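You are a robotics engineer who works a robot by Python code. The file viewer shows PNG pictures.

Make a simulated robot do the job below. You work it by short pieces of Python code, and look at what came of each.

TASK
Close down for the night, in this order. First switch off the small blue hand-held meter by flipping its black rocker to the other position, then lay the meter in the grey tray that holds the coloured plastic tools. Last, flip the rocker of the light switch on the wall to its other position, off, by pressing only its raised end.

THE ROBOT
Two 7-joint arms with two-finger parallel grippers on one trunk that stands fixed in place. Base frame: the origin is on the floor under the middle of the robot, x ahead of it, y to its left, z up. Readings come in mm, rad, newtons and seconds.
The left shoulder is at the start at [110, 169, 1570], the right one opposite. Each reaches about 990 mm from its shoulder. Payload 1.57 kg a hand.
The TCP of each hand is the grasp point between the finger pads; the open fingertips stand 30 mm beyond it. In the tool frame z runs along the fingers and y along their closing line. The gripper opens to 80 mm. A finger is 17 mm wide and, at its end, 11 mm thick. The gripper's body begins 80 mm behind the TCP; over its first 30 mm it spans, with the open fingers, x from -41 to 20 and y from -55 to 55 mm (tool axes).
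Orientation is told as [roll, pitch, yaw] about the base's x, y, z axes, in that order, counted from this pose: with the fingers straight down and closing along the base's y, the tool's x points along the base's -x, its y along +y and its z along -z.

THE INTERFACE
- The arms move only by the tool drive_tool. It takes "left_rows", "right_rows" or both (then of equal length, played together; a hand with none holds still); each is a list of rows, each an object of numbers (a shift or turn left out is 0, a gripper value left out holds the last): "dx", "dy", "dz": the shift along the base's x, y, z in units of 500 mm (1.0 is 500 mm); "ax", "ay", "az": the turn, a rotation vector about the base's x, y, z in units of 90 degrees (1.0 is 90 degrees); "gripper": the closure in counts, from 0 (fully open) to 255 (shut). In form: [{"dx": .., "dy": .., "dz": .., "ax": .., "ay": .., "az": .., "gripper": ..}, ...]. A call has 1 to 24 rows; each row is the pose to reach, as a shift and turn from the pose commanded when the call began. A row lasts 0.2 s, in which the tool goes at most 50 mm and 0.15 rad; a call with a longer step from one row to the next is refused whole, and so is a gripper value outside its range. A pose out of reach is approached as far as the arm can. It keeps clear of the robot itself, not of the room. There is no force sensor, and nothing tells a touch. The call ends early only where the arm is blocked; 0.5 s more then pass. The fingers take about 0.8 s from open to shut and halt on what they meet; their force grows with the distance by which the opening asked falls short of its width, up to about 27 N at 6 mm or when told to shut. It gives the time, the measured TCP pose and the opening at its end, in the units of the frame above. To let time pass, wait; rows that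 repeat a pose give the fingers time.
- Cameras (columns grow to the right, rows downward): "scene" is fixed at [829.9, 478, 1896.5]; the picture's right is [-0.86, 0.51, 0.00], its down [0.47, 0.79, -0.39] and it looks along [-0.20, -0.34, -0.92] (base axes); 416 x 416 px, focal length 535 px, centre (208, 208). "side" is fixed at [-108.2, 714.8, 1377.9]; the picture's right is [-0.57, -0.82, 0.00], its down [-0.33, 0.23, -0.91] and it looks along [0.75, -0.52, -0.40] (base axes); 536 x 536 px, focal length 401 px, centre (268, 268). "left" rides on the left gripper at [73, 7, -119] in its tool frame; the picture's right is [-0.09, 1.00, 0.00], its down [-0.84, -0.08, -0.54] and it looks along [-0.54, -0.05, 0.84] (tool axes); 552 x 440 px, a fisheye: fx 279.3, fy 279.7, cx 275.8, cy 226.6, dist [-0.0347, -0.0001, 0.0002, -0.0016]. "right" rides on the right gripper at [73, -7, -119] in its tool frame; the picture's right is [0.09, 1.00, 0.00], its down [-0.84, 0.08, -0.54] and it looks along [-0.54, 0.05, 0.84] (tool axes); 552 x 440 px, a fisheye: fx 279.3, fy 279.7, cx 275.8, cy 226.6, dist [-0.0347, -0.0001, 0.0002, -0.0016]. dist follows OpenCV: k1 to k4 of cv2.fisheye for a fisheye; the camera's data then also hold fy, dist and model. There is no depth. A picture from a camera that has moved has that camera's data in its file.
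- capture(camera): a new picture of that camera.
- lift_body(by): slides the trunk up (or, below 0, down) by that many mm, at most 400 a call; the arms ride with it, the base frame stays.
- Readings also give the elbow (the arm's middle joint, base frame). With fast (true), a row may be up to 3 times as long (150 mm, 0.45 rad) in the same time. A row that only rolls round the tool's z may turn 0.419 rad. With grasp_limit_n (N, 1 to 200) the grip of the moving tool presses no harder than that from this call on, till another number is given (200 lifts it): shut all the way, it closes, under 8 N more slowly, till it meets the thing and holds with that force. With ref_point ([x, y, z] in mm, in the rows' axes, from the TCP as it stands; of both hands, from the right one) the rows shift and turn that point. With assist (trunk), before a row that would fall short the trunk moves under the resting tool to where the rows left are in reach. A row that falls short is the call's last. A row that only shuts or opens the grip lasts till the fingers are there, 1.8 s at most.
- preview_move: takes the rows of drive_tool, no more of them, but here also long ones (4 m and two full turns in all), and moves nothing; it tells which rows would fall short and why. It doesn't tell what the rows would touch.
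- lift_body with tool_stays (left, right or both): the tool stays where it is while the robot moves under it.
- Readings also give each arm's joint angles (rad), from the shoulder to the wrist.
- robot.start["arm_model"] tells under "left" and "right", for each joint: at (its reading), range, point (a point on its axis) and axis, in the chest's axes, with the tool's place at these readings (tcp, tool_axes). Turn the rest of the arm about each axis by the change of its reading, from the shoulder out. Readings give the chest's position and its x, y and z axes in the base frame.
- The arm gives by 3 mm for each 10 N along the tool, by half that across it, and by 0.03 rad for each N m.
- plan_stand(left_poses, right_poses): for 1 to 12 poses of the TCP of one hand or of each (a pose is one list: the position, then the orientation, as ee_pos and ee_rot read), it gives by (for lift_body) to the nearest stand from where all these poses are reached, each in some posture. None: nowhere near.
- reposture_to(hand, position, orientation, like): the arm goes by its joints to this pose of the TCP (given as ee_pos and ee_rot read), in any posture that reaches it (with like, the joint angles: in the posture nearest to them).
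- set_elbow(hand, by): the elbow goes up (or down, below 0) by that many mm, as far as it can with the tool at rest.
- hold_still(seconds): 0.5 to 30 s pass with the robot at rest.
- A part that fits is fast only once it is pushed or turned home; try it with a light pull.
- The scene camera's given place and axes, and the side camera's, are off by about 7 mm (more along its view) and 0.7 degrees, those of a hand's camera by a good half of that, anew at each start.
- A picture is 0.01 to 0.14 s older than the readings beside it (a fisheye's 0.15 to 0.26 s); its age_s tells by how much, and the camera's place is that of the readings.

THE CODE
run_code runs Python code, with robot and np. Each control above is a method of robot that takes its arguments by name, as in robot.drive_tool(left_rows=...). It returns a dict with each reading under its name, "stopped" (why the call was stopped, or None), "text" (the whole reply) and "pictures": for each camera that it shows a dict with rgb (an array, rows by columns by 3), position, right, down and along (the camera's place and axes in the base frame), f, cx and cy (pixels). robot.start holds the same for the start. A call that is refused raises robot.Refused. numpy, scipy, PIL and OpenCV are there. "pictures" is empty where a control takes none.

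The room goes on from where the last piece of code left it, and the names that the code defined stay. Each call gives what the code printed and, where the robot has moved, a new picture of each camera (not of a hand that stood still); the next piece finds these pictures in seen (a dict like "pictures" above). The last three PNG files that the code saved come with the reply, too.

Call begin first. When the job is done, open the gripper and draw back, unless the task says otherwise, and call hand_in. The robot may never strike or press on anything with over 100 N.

Request:
begin()

```text
The code runs in /workdir/runs/start0.
t: 0.0
left_ee_pos: [654.8, 170.8, 1287.1]
left_ee_rot: [-0.002, 0.001, -0.001]
left_opening: 80.1
left_joint angles: [0.883, 0.653, -0.553, 0.061, 0.372, -0.656, 0.34]
left_elbow: [466.8, 235.7, 1522.1]
right_ee_pos: [653.8, 13.9, 1326.5]
right_ee_rot: [0.0, 0.003, 0.002]
right_opening: 79.9
right_joint angles: [0.262, 0.646, -0.367, 0.063, 0.276, -0.693, 0.572]
right_elbow: [490.6, -93.1, 1544.5]
trunk travel left (down, up): [-883.0, 7.0]
chest position: [6.3, 0.6, 1484.6]
chest axes: [[1.0, 0.0004, -0.0035], [-0.0004, 1.0, -0.0006], [0.0035, 0.0006, 1.0]]
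at 0 s; pictures: scene, right, left, side
```

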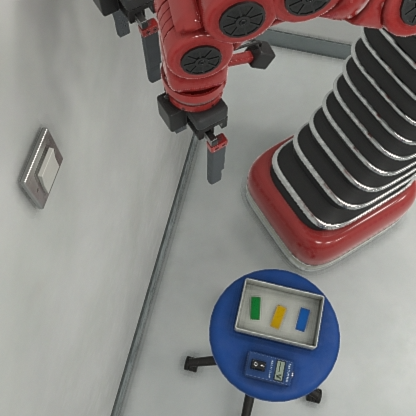

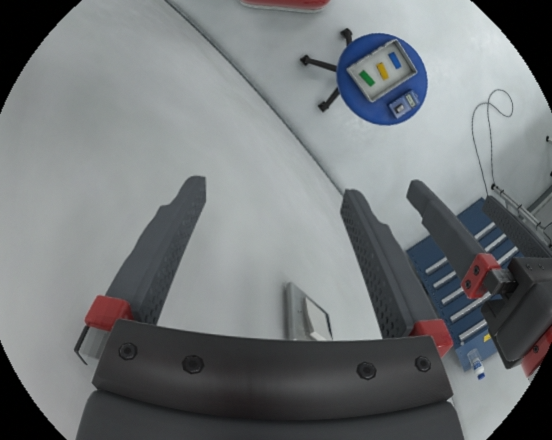

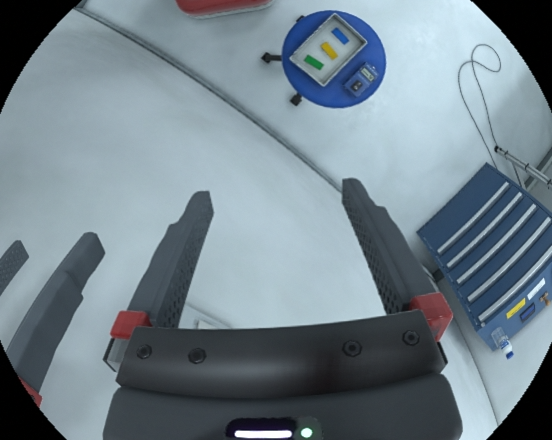

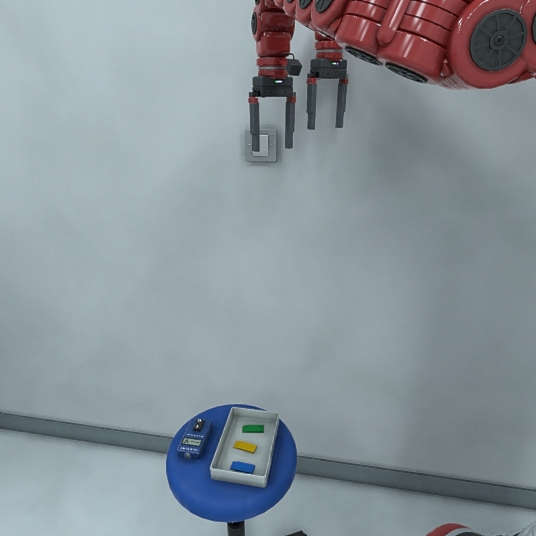

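```python
import numpy as np, cv2, json
from PIL import Image
st=robot.start
print(st.keys())
for k,v in st['pictures'].items():
    print(k,{a:(b if a!='rgb' else b.shape) for a,b in v.items()})
print(st['arm_model'])
print(st['text'])
def crop(p,box,s,name):
    im=Image.fromarray(p['rgb'].astype(np.uint8)).crop(box)
    im=im.resize((int(im.width*s),int(im.height*s)),Image.BICUBIC); im.save(name)
crop(st['pictures']['scene'],(190,256,350,416),6,'a.png')
crop(st['pictures']['side'],(150,386,310,536),6,'b.png')
crop(st['pictures']['scene'],(0,110,110,220),8,'c.png')
```

```text
dict_keys(['stopped', 'text', 't', 'left_ee_pos', 'left_ee_rot', 'left_opening', 'left_joint angles', 'left_elbow', 'right_ee_pos', 'right_ee_rot', 'right_opening', 'right_joint angles', 'right_elbow', 'trunk travel left (down, up)', 'chest position', 'chest axes', 'pictures', 'arm_model'])
scene {'position': array([ 829.9,  478. , 1896.5]), 'right': array([-0.8592,  0.5117,  0.    ]), 'down': array([ 0.4707,  0.7903, -0.3923]), 'along': array([-0.2007, -0.3371, -0.9198]), 'f': 535.0, 'cx': 208.0, 'cy': 208.0, 'age_s': 0.08, 'rgb': (416, 416, 3)}
right {'position': array([ 582.4,    6.8, 1444.3]), 'right': array([-0.093 ,  0.9957,  0.0011]), 'down': array([0.8374, 0.0776, 0.5409]), 'along': array([ 0.5386,  0.0514, -0.8411]), 'f': 279.3, 'cx': 275.8, 'cy': 226.6, 'fy': 279.7, 'dist': array([-0.0347, -0.0001,  0.0002, -0.0016]), 'model': 'fisheye', 'age_s': 0.192, 'rgb': (440, 552, 3)}
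left {'position': array([ 582.6,  176.2, 1406.6]), 'right': array([ 0.0925,  0.9958, -0.002 ]), 'down': array([ 0.8371, -0.0766,  0.5418]), 'along': array([ 0.5393, -0.0518, -0.8405]), 'f': 279.3, 'cx': 275.8, 'cy': 226.6, 'fy': 279.7, 'dist': array([-0.0347, -0.0001,  0.0002, -0.0016]), 'model': 'fisheye', 'age_s': 0.235, 'rgb': (440, 552, 3)}
side {'position': array([-108.2,  714.8, 1377.9]), 'right': array([-0.5718, -0.8204,  0.    ]), 'down': array([-0.3321,  0.2315, -0.9144]), 'along': array([ 0.7502, -0.5228, -0.4048]), 'f': 400.7, 'cx': 268.0, 'cy': 268.0, 'age_s': 0.101, 'rgb': (536, 536, 3)}
{'left': {'at': [0.88314, 0.65188, -0.5524, 0.06109, 0.37228, -0.65572, 0.34051], 'range': [[-2.46091, 2.46091], [-0.41888, 0.64577], [-0.62832, 0.62832], [-0.29671, 0.64577], [-2.86234, 2.86234], [-0.68068, 0.68068], [-3.00197, 3.00197]], 'point': [[104.5, 168.5, 86.0], [162.5, 238.5, -59.7], [248.4, 295.6, -19.3], [461.6, 233.3, 39.5], [511.6, 215.6, 62.0], [644.8, 168.4, 23.4], [645.1, 168.4, -36.6]], 'axis': [[-0.0035, -0.0006, 1.0], [2.318, -1.9044, 0.007], [-0.4833, -0.5815, 1.8515], [-0.709, -3.6991, -1.3469], [-0.8672, 0.3085, -0.3908], [-1.0029, -2.8274, -0.0063], [-0.0057, -0.0002, 1.0]], 'slides': [False, False, False, False, False, False, False], 'tcp': [646.0, 168.5, -191.6], 'tool_axes': [[-1.0, 0.0003, -0.0057], [0.0003, 1.0, 0.0002], [0.0057, 0.0002, -1.0]]}, 'right': {'at': [0.2618, 0.64507, -0.36582, 0.06266, 0.27576, -0.69324, 0.57317], 'range': [[-2.46091, 2.46091], [-0.41888, 0.64577], [-0.62832, 0.62832], [-0.29671, 0.64577], [-2.86234, 2.86234], [-0.68068, 0.68068], [-3.00197, 3.00197]], 'point': [[104.5, -170.2, 85.8], [191.9, -193.4, -60.8], [297.6, -200.5, -20.8], [483.1, -92.1, 60.7], [525.2, -64.8, 89.0], [643.8, 11.8, 61.4], [644.1, 11.8, 1.4]],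 'axis': [[0.0035, 0.0006, -1.0], [-0.7763, -2.8978, -0.0043], [0.6949, -0.1834, -1.8664], [1.6386, -3.5215, 0.9561], [0.7309, 0.4735, 0.4915], [1.6283, -2.5196, 0.0061], [0.0053, 0.001, -1.0]], 'slides': [False, False, False, False, False, False, False], 'tcp': [644.9, 12.0, -153.5], 'tool_axes': [[-1.0, -0.0006, -0.0053], [-0.0006, 1.0, 0.001], [0.0053, 0.001, -1.0]]}}
t: 0.0
left_ee_pos: [654.8, 170.8, 1287.1]
left_ee_rot: [-0.002, 0.001, -0.001]
left_opening: 80.1
left_joint angles: [0.883, 0.653, -0.553, 0.061, 0.372, -0.656, 0.34]
left_elbow: [466.8, 235.7, 1522.1]
right_ee_pos: [653.8, 13.9, 1326.5]
right_ee_rot: [0.0, 0.003, 0.002]
right_opening: 79.9
right_joint angles: [0.262, 0.646, -0.367, 0.063, 0.276, -0.693, 0.572]
right_elbow: [490.6, -93.1, 1544.5]
trunk travel left (down, up): [-883.0, 7.0]
chest position: [6.3, 0.6, 1484.6]
chest axes: [[1.0, 0.0004, -0.0035], [-0.0004, 1.0, -0.0006], [0.0035, 0.0006, 1.0]]
at 0 s; pictures: a.png, b.png, c.png
```

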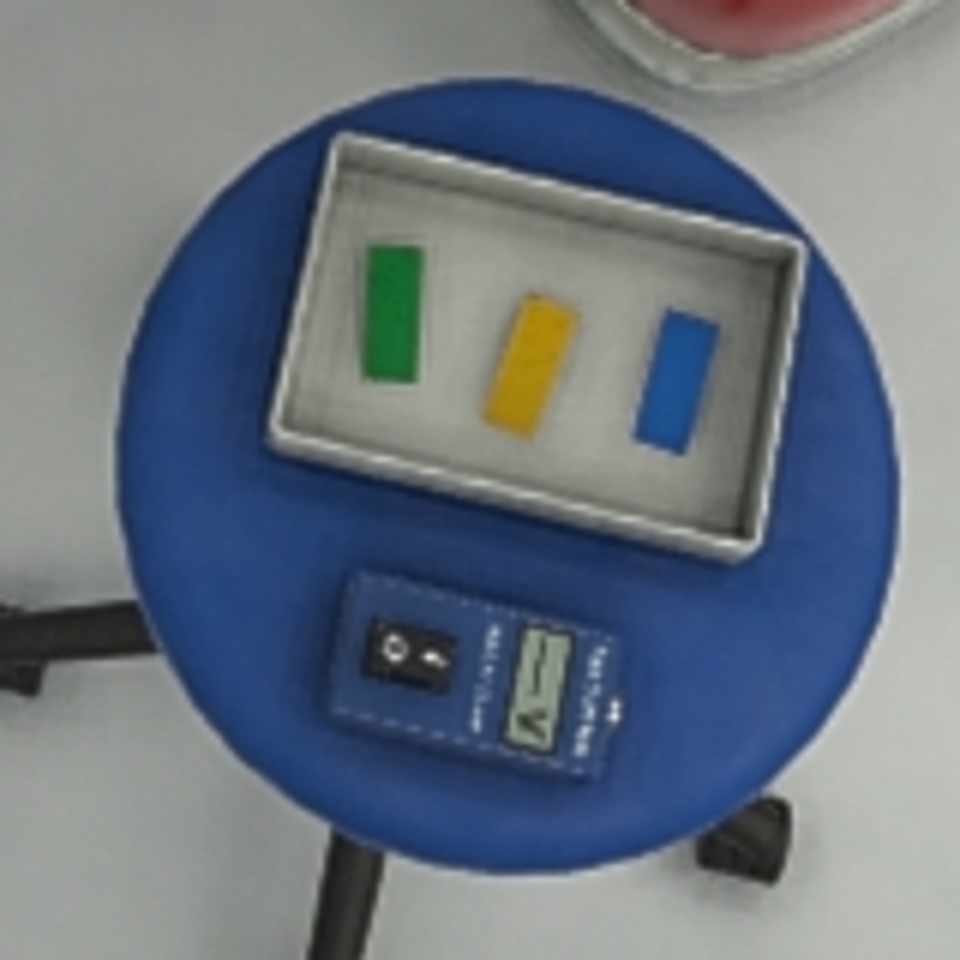

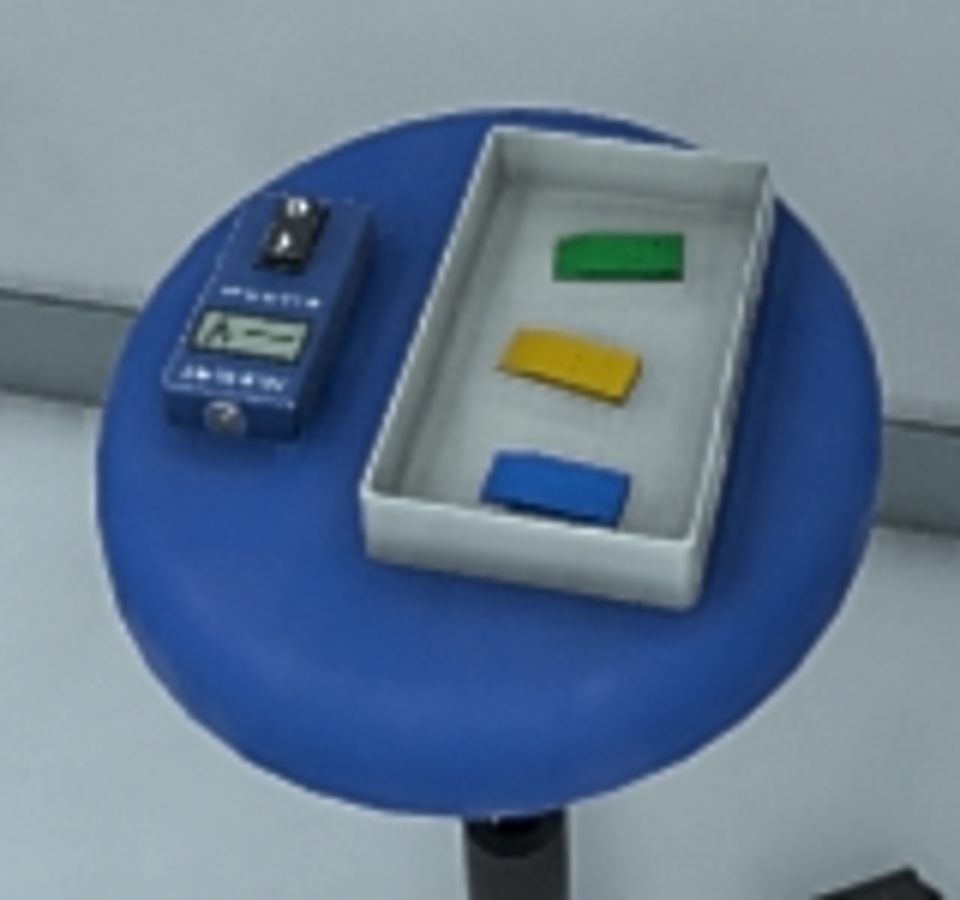

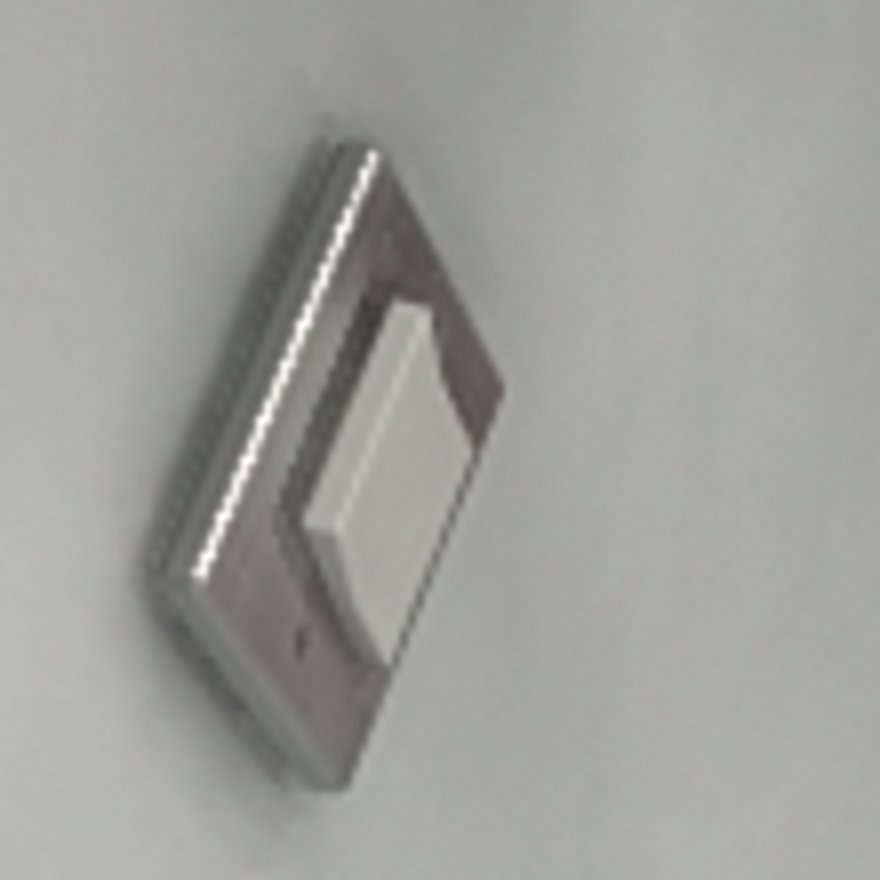

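```python
from scipy.spatial.transform import Rotation as Rot
def ray(p,u,v):
    if p.get('model')=='fisheye':
        K=np.array([[p['f'],0,p['cx']],[0,p['fy'],p['cy']],[0,0,1.]])
        xd=(u-p['cx'])/p['f']; yd=(v-p['cy'])/p['fy']; td=np.hypot(xd,yd); k=p['dist']; t=td
        for i in range(30):
            t=td/(1+k[0]*t**2+k[1]*t**4+k[2]*t**6+k[3]*t**8)
        s=np.sin(t)/max(td,1e-9)
        d=xd*s*np.array(p['right'])+yd*s*np.array(p['down'])+np.cos(t)*np.array(p['along'])
    else:
        d=(u-p['cx'])/p['f']*np.array(p['right'])+(v-p['cy'])/p['f']*np.array(p['down'])+np.array(p['along'])
    return np.array(p['position'],float),d/np.linalg.norm(d)
def proj(p,X):
    d=np.array(X,float)-p['position']; x,y,z=d@p['right'],d@p['down'],d@p['along']
    if p.get('model')=='fisheye':
        r=np.hypot(x,y); t=np.arctan2(r,z); k=p['dist']
        td=t*(1+k[0]*t**2+k[1]*t**4+k[2]*t**6+k[3]*t**8)
        return np.array([p['cx']+p['f']*td*x/r,p['cy']+p['fy']*td*y/r])
    return np.array([p['cx']+p['f']*x/z,p['cy']+p['f']*y/z])
def tri(obs):
    A=np.zeros((3,3));b=np.zeros(3);rs=[ray(*o) for o in obs]
    for o,d in rs:
        M=np.eye(3)-np.outer(d,d);A+=M;b+=M@o
    X=np.linalg.solve(A,b)
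    return X.round(1),[round(float(np.linalg.norm(np.cross(X-o,d))),1) for o,d in rs]
def onz(p,u,v,z):
    o,d=ray(p,u,v); return (o+d*(z-o[2])/d[2]).round(1)
P0=st['pictures']; S=P0['scene'];D=P0['side']
a=lambda x,y:(S,190+x/6-.5,256+y/6-.5)
b=lambda x,y:(D,150+x/6-.5,386+y/6-.5)
for n,pa,pb in [('tray1',(337,135),(770,163)),('tray2',(803,243),(695,540)),('tray3',(757,548),(363,492)),('tray4',(272,438),(492,128)),
 ('green',(392,313),(620,253)),('yellow',(532,365),(572,362)),('blue',(677,382),(557,485)),('O',(393,647),(298,207)),('I',(435,658),(286,241)),('disp',(538,690),(250,337))]:
    print(n,tri([a(*pa),b(*pb)]))
print('switch',tri([(S,48,169),(D,260,145)]))
print('switch',tri([(S,48,169),(D,260,145),(P0['right'],316,322)]))
crop(D,(225,110,295,180),12,'a.png')
crop(P0['right'],(270,270,350,350),10,'b.png')
crop(P0['left'],(270,0,400,120),7,'c.png')
```

```text
tray1 (array([560.5, 212.9, 579.9]), [3.0, 3.0])
tray2 (array([418.9, 351.5, 581.5]), [2.9, 2.9])
tray3 (array([507.8, 444.3, 583.3]), [3.8, 3.8])
tray4 (array([650.8, 306. , 580.5]), [2.3, 2.3])
green (array([576.4, 284.3, 554. ]), [2.6, 2.6])
yellow (array([537.9, 333. , 553.6]), [2.9, 2.9])
blue (array([489.7, 369.9, 553.5]), [2.9, 2.9])
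O (array([653.7, 401.4, 584.5]), [3.1, 3.1])
I (array([641.4, 413.3, 581.9]), [3.1, 3.1])
disp (array([611.6, 444.4, 571.6]), [3.6, 3.6])
switch (array([ 846.3,   75.8, 1241. ]), [0.7, 0.7])
switch (array([ 844.6,   77.7, 1241.1]), [2.6, 0.1, 2.5])
at 0 s; pictures: a.png, b.png, c.png
```

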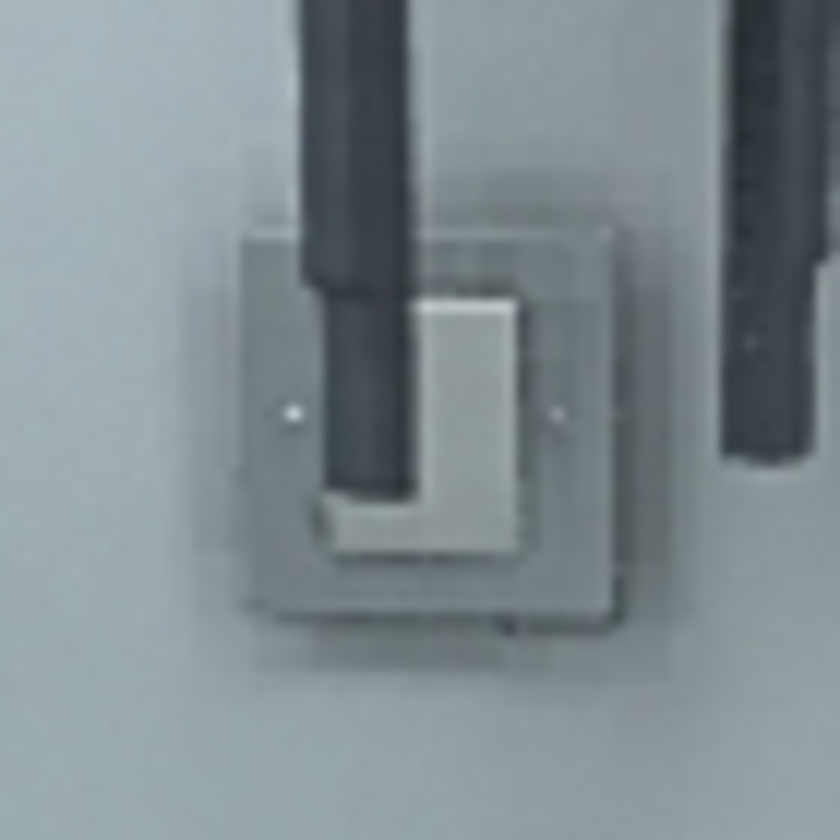

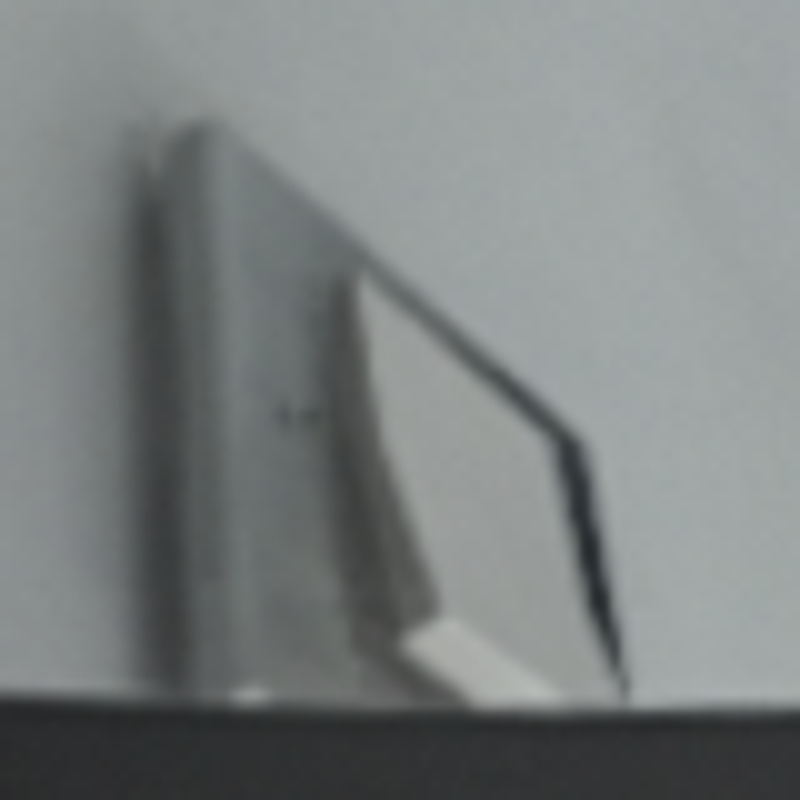

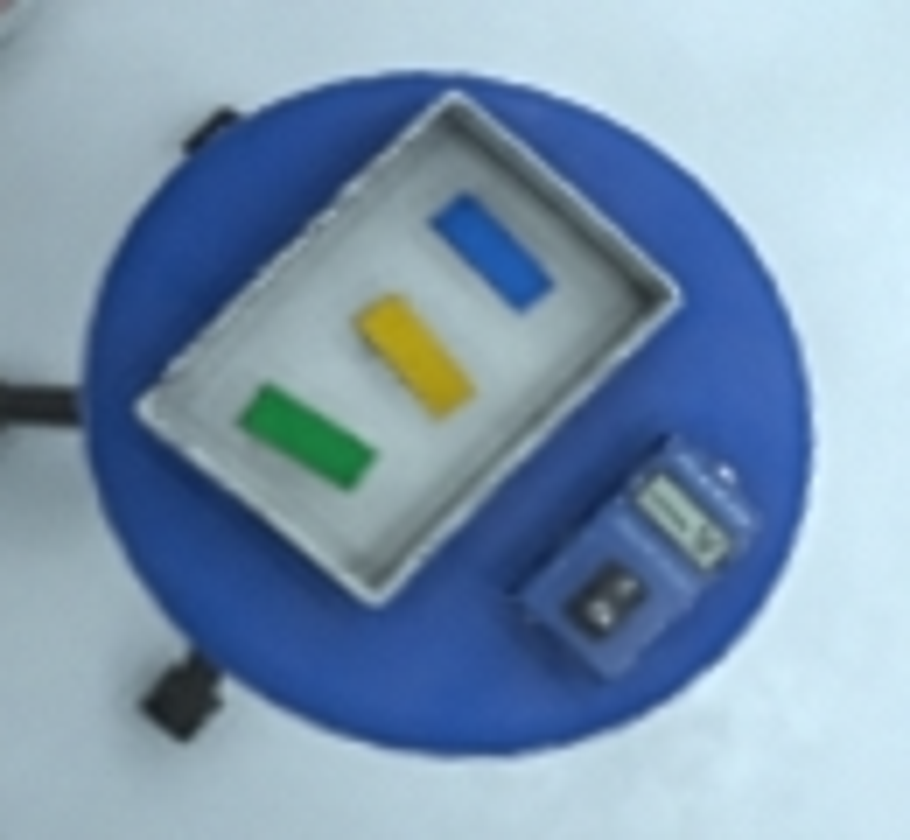

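```python
for u,v in [(121,416),(160,272),(197,145)]: print('scene base',onz(S,u,v,0))
for u,v in [(0,428),(165,451),(300,473),(535,506)]: print('side base',onz(D,u,v,0))
for u,v in [(0,413),(165,436),(300,456),(535,488)]: print('side base top',onz(D,u,v,80))
c=lambda x,y:(S,x/8-.5,110+y/8-.5)
d=lambda x,y:(D,225+x/12-.5,110+y/12-.5)
for n,pa,pb in [('TL',(200,578),(243,235)),('TR',(376,150),(610,232)),('BL',(345,790),(247,605)),('BR',(505,388),(612,612))]:
    print(n,tri([c(*pa),d(*pb)]))
for u,v in [(210,335),(340,335),(270,270),(275,401)]: print('stool',onz(S,u,v,530))
for yaw in [0,0.78,-0.78,-2.36,2.36]:
    try:
        r=robot.plan_stand(left_poses=[[650,405,620,0,0,yaw],[650,405,760,0,0,yaw],[535,330,590,0,0,yaw],[630,425,570,0,0,yaw]])
        print(yaw,r['text'])
    except Exception as e: print(e)
```

```text
scene base [1045.7  278.1    0. ]
scene base [697.9 -87.9   0. ]
scene base [ 312.2 -478.7    0. ]
side base [1681.5  926.6    0. ]
side base [1140.9  369.3    0. ]
side base [736.  -27.2   0. ]
side base [ 141.7 -639.9    0. ]
side base top [1678.   908.3   80. ]
side base top [1139.9  361.    80. ]
side base top [745.9 -31.9  80. ]
side base top [ 159.2 -633.9   80. ]
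TL (array([ 878.8,  103.2, 1282. ]), [1.4, 1.4])
TR (array([ 821.4,   43.2, 1282.8]), [0.5, 0.5])
BL (array([ 879.7,  104. , 1199.2]), [1.1, 1.1])
BR (array([ 820.7,   42.7, 1198.8]), [0.8, 0.8])
stool [705.5 278.9 530. ]
stool [423.9 446.6 530. ]
stool [482.  214.4 530. ]
stool [651.6 493.6 530. ]
0 by: -400.0
0.78 by: -400.0
-0.78 by: -400.0
-2.36 by: -400.0
2.36 by: None
at 0 s; pictures: scene, side
```

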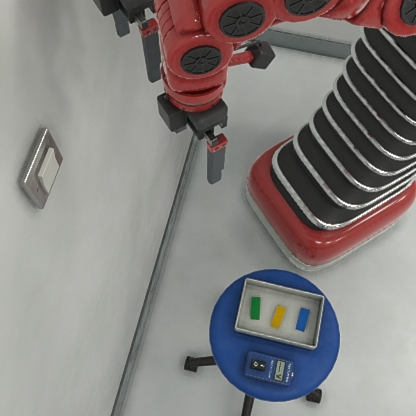

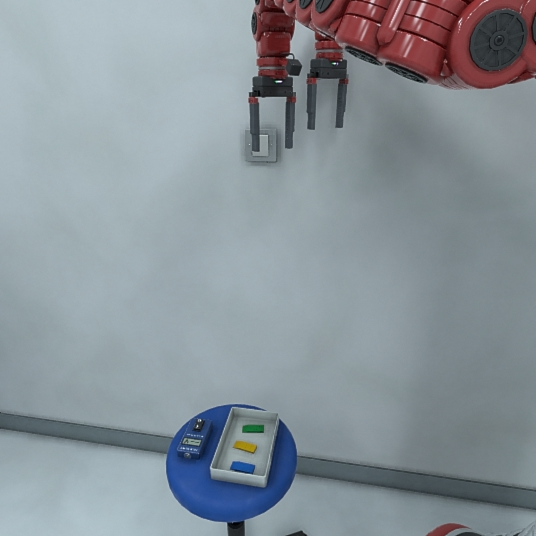

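```python
R0=np.diag([-1.,1.,-1.])
def Rof(rpy): return Rot.from_euler('xyz',rpy).as_matrix()@R0
def rpyof(R): return Rot.from_matrix(R@R0.T).as_euler('xyz')
last=None
def show(r):
    global last
    last=r
    print('t',r['t'],'stopped',r['stopped'],'L',r['left_ee_pos'],r['left_ee_rot'],r['left_opening'],'elbow',r['left_elbow'],'\n  q',r['left_joint angles'],'R',r['right_ee_pos'],r['right_elbow'],'chest',r['chest position'])
r=robot.lift_body(by=-400); show(r)
print(r['text'])
```

```text
t 5.5 stopped None L [655.0, 169.4, 888.2] [-0.002, 0.003, -0.001] 80.1 elbow [466.1, 234.4, 1124.2] 
  q [0.876, 0.648, -0.55, 0.061, 0.361, -0.656, 0.339] R [652.9, 12.1, 926.5] [490.6, -89.2, 1146.9] chest [4.4, 0.5, 1086.5]
t: 5.5
left_ee_pos: [655.0, 169.4, 888.2]
left_ee_rot: [-0.002, 0.003, -0.001]
left_opening: 80.1
left_joint angles: [0.876, 0.648, -0.55, 0.061, 0.361, -0.656, 0.339]
left_elbow: [466.1, 234.4, 1124.2]
right_ee_pos: [652.9, 12.1, 926.5]
right_ee_rot: [0.0, 0.004, 0.0]
right_opening: 79.9
right_joint angles: [0.258, 0.644, -0.365, 0.063, 0.271, -0.693, 0.571]
right_elbow: [490.6, -89.2, 1146.9]
trunk travel left (down, up): [-483.0, 407.0]
chest position: [4.4, 0.5, 1086.5]
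chest axes: [[1.0, 0.0, -0.0035], [0.0, 1.0, -0.0005], [0.0035, 0.0005, 1.0]]
at 5 s; pictures: scene, right, left, side
```

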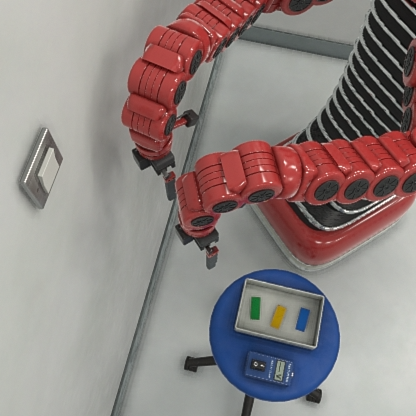

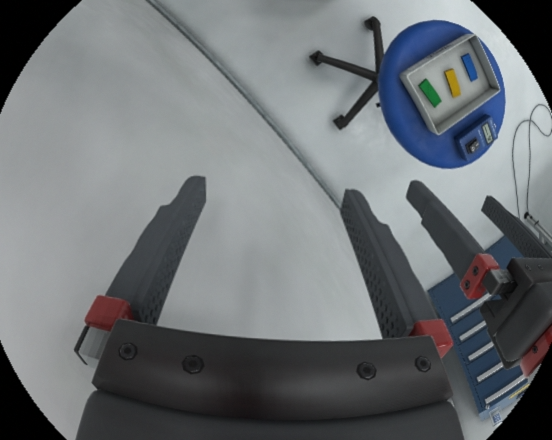

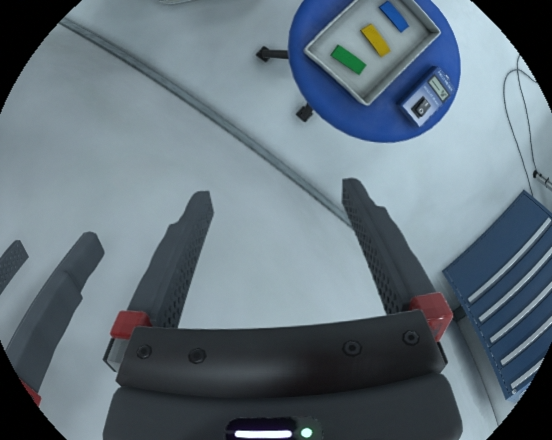

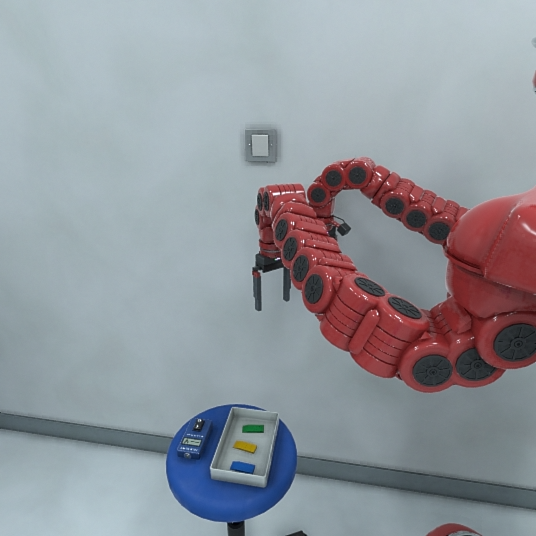

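```python
hist={}
hist['s0']=P0; hist['s1']=dict(seen)
def mkrows(dp,rv=(0,0,0),step=30,astep=0.1,grip=None,ease=True,nmin=1):
    dp=np.array(dp,float); rv=np.array(rv,float)
    n=int(max(nmin,np.ceil(np.linalg.norm(dp)/step),np.ceil(np.linalg.norm(rv)/astep)))
    rows=[]
    for i in range(1,n+1):
        s=i/n
        row=dict(zip(['dx','dy','dz','ax','ay','az'],[float(x) for x in np.r_[dp*s/500,rv*s/(np.pi/2)]]))
        if grip is not None: row['gripper']=grip
        rows.append(row)
    return rows
def delta(pos,R,hand='left'):
    dp=np.array(pos,float)-np.array(last[hand+'_ee_pos'])
    rv=Rot.from_matrix(R@Rof(last[hand+'_ee_rot']).T).as_rotvec() if R is not None else np.zeros(3)
    return dp,rv
def prev(pos,R,hand='left'):
    dp,rv=delta(pos,R,hand)
    r=robot.preview_move(**{hand+'_rows':mkrows(dp,rv,step=45,astep=0.14)}); print(r['text'])
def rel(dp,rv=(0,0,0),hand='left',step=30,astep=0.1,grip=None,nmin=1,**kw):
    rows=mkrows(dp,rv,step,astep,grip,nmin=nmin)
    assert len(rows)<=24,len(rows)
    r=robot.drive_tool(**{hand+'_rows':rows},**kw); show(r); return r
def goto(pos,R=None,hand='left',**kw):
    dp,rv=delta(pos,R,hand); return rel(dp,rv,hand,**kw)
def cap(c='left'):
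    return robot.capture(camera=c)['pictures'][c]
yaw=np.radians(-45.6)
prev([650,405,760],Rof([0,0,yaw]))
```

```text
every row is in reach
at 5 s; pictures: scene, side
```

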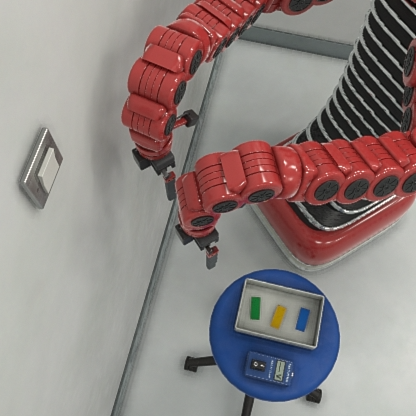

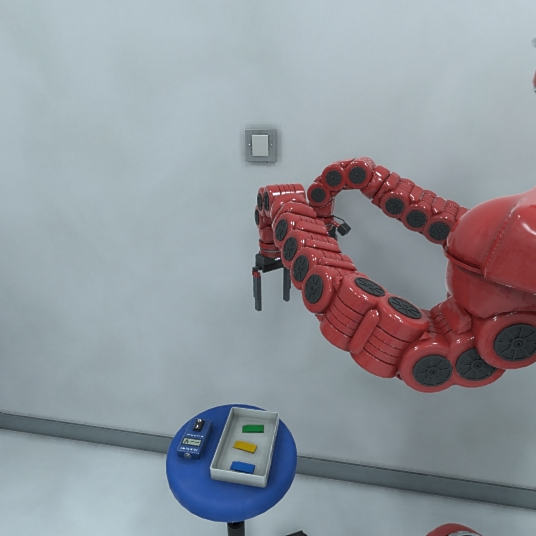

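```python
r=goto([650,405,760],Rof([0,0,yaw]),step=25)
```

```text
t 8.9 stopped None L [647.8, 405.7, 760.7] [-0.001, 0.002, -0.79] 80.1 elbow [454.5, 368.2, 1041.0] 
  q [1.033, 0.578, -0.417, -0.002, 0.12, -0.557, -0.984] R [653.3, 12.2, 926.2] [487.2, -88.2, 1138.6] chest [3.6, 0.8, 1069.3]
at 9 s; pictures: scene, left, side
```

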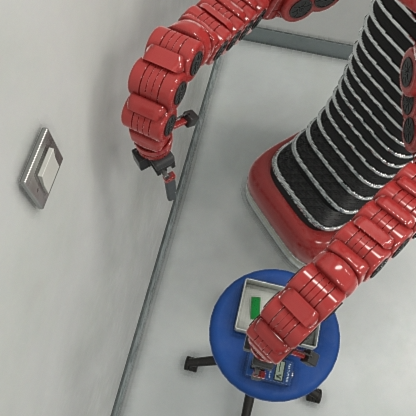

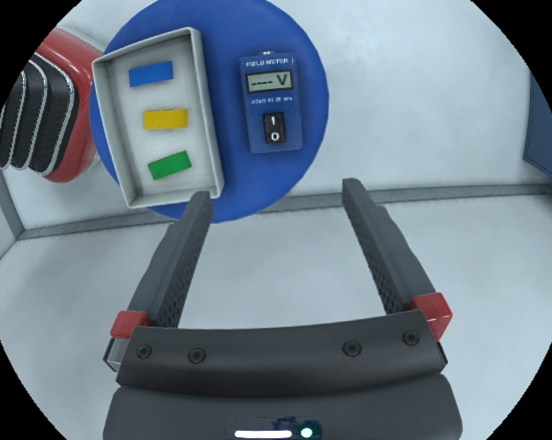

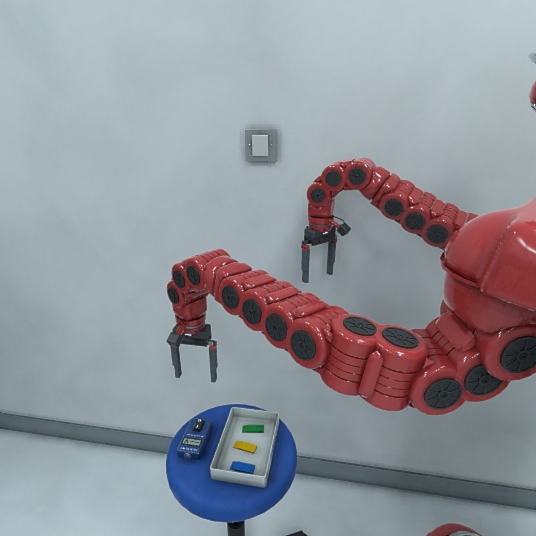

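```python
L1=seen['left']
crop(L1,(80,10,340,220),4,'a.png')
r=goto([650,405,660],Rof([0,0,yaw]),step=20)
L2=cap()
crop(L2,(200,30,360,220),5,'b.png')
print(L1['position'],L2['position'])
```

```text
t 10.8 stopped None L [650.0, 404.2, 660.1] [0.0, -0.004, -0.799] 80.1 elbow [467.6, 362.4, 978.2] 
  q [0.904, 0.524, -0.335, -0.037, 0.003, -0.471, -1.033] R [653.2, 12.3, 926.3] [487.2, -88.2, 1138.6] chest [3.6, 0.8, 1069.4]
[600.3 461.7 879.2] [602.1 460.5 777.1]
at 11 s; pictures: scene, left, side, a.png, b.png
```

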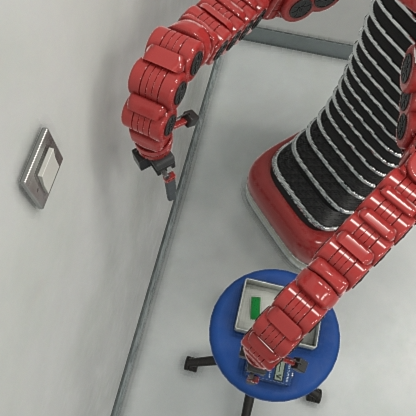

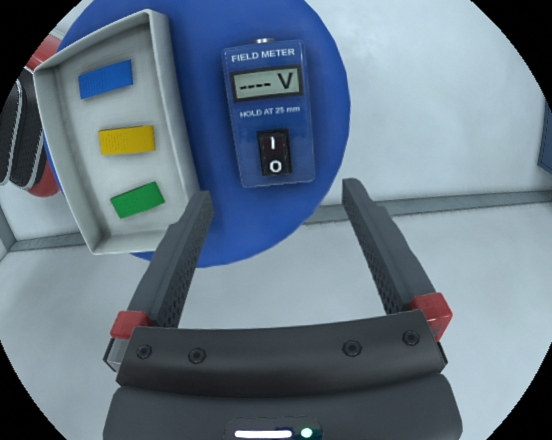

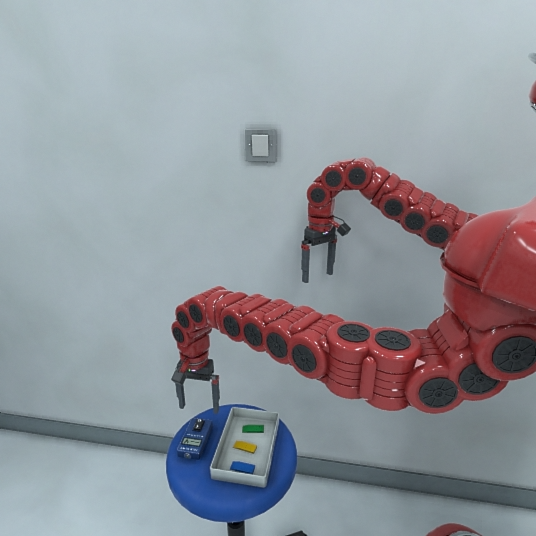

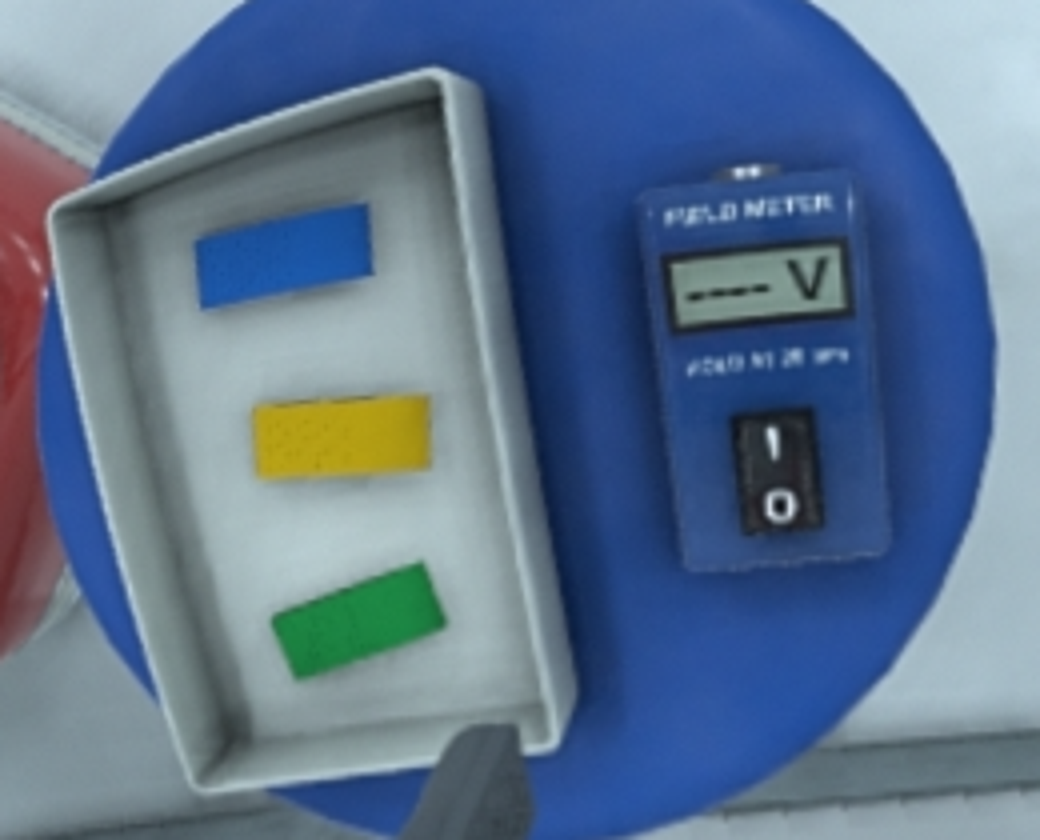

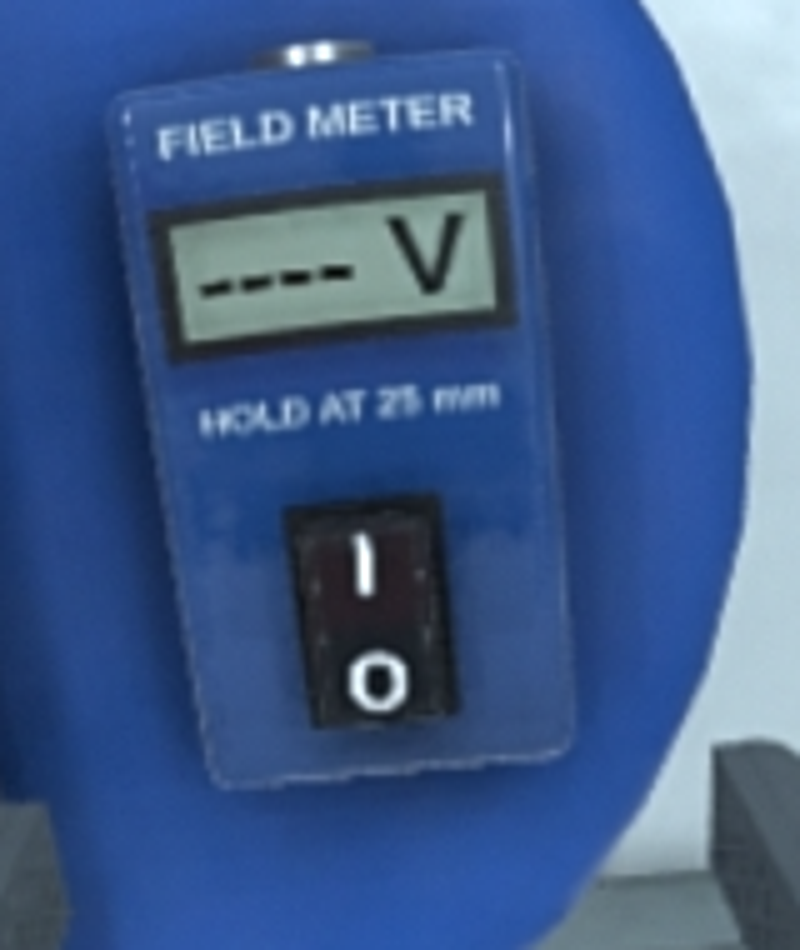

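```python
def snap():
    r=robot.capture(camera='left'); p=dict(r['pictures']['left']); p['tcp']=np.array(last['left_ee_pos']); p['R']=Rof(last['left_ee_rot']); return p
L2=snap()
r=goto([600,355,660],Rof([0,0,np.radians(44)]),step=20,astep=0.12)
L3=snap()
Image.fromarray(L3['rgb']).save('a.png')
u,v=proj(L3,[635,420,575]); crop(L3,(int(u-80),int(v-60),int(u+80),int(v+60)),6,'b.png'); print(int(u-80),int(v-60))
prev([700,455,650],Rof([0,0,np.radians(-135)]))
```

```text
t 14.1 stopped None L [601.1, 354.5, 659.3] [0.004, -0.002, 0.765] 80.1 elbow [454.0, 327.3, 1032.9] 
  q [1.073, 0.642, -0.559, -0.188, 0.375, -0.337, 0.579] R [654.1, 12.7, 925.3] [491.5, -90.2, 1145.6] chest [3.3, 0.9, 1085.5]
228 175
left hand would fall short: row 16, 17, 18, 19, 20, 21, 22, 23 (row 16: the arm can't take that pose from this posture; short by 9.0 mm and 0.157 rad; no clear posture reaches the last pose from here; it does with the tool turned by [0.192, -0.192, 0.0] rad about the base axes; with assist the robot looks for a place from which the rows are in reach)
at 14 s; pictures: scene, left, side, a.png, b.png
```

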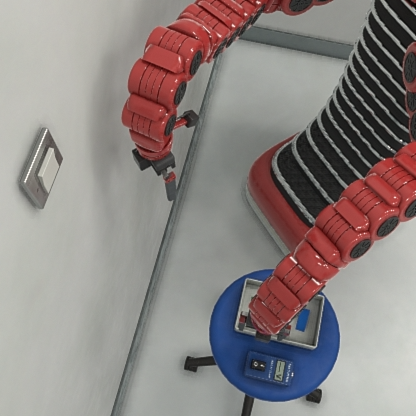

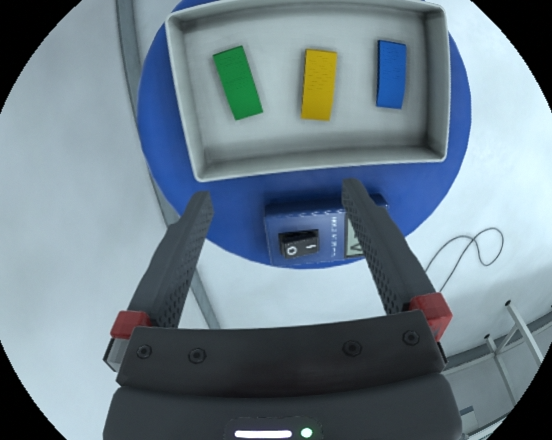

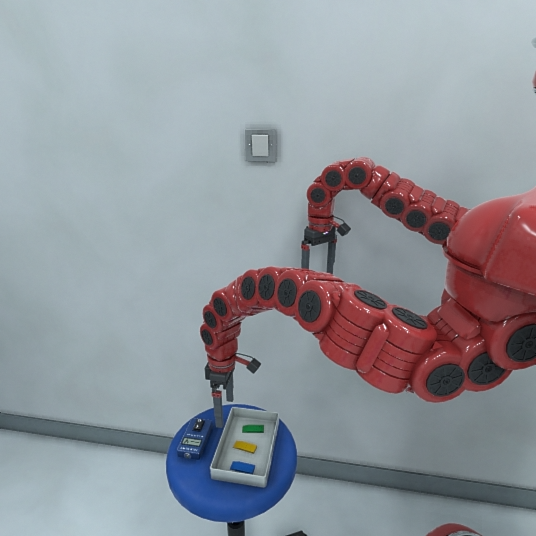

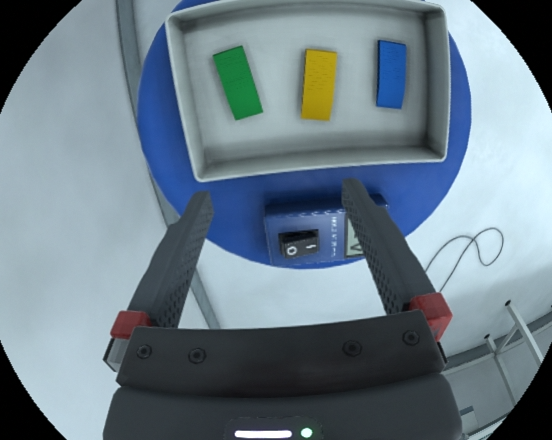

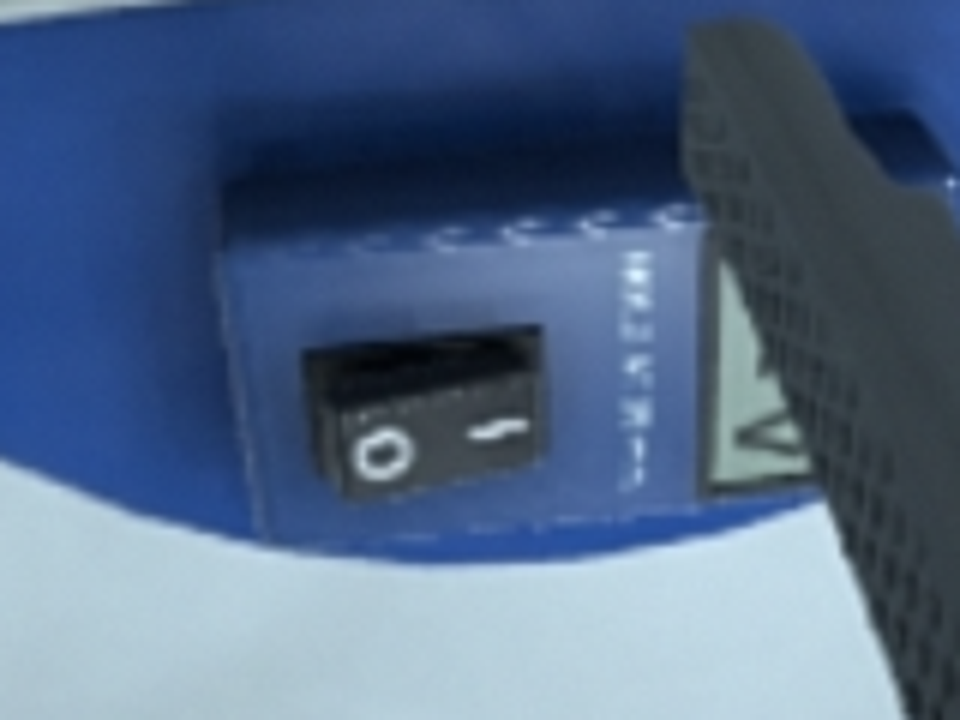

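```python
r=robot.lift_body(by=-100,tool_stays='left'); show(r)
prev([665,415,660],Rof([0,0,np.radians(-120)]))
prev([650,405,660],Rof([0,0,np.radians(-45)]))
```

```text
t 15.3 stopped None L [601.6, 355.4, 659.1] [0.004, -0.002, 0.764] 80.1 elbow [431.4, 333.4, 1011.9] 
  q [1.223, 0.656, -0.641, -0.133, 0.408, -0.394, 0.639] R [654.2, 13.8, 890.9] [489.6, -90.6, 1106.8] chest [3.1, 1.3, 1047.6]
every row is in reach
every row is in reach
at 15 s; pictures: scene, right, side
```

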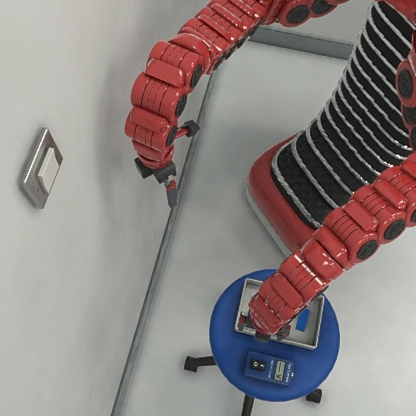

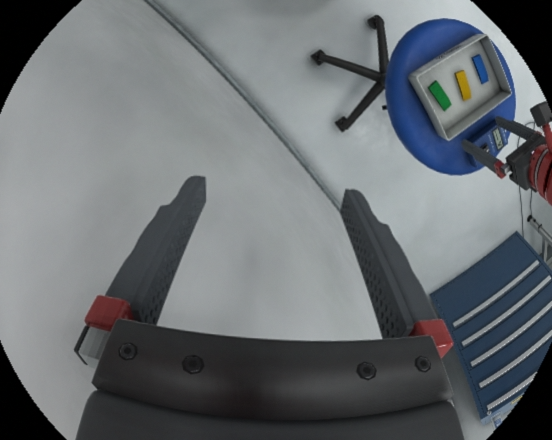

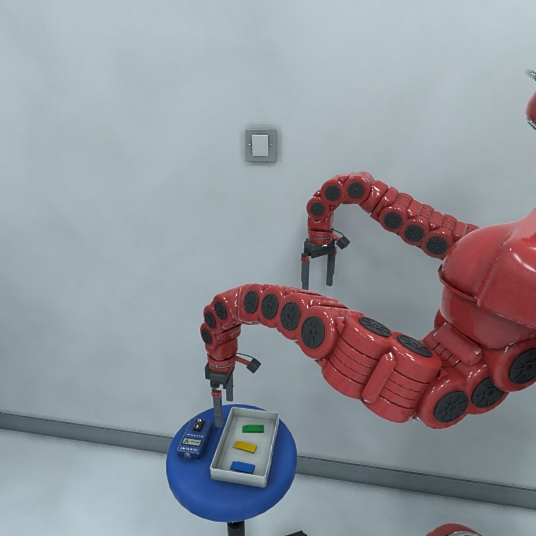

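```python
r=goto([645,410,660],Rof([0,0,np.radians(20)]),step=20,astep=0.12)
L4=snap()
r=goto([650,405,660],Rof([0,0,np.radians(-50)]),step=20,astep=0.12)
r=goto([650,405,660],Rof([0,0,np.radians(-120)]),step=20,astep=0.12)
L5=snap()
Image.fromarray(L4['rgb']).resize((1104,880),Image.BICUBIC).save('a.png')
Image.fromarray(L5['rgb']).resize((1104,880),Image.BICUBIC).save('b.png')
```

```text
t 16.7 stopped None L [642.9, 412.4, 657.1] [-0.001, 0.005, 0.348] 80.1 elbow [458.5, 367.0, 969.5] 
  q [0.958, 0.52, -0.361, -0.019, -0.009, -0.494, 0.113] R [652.8, 13.4, 890.9] [490.8, -91.6, 1111.7] chest [3.9, 2.1, 1057.3]
t 19.5 stopped None L [650.5, 402.7, 662.1] [-0.004, -0.001, -0.867] 80.1 elbow [466.2, 360.6, 967.1] 
  q [0.913, 0.515, -0.34, -0.01, -0.014, -0.504, -1.096] R [653.0, 13.4, 890.8] [490.8, -91.6, 1111.7] chest [4.1, 2.1, 1057.3]
t 22.1 stopped None L [652.2, 405.4, 660.5] [0.002, -0.007, -2.097] 80.1 elbow [464.4, 361.6, 969.4] 
  q [0.906, 0.515, -0.333, -0.01, -0.012, -0.503, -2.335] R [653.0, 13.3, 890.8] [490.8, -91.6, 1111.7] chest [4.1, 2.1, 1057.3]
at 22 s; pictures: scene, left, side, a.png, b.png
```

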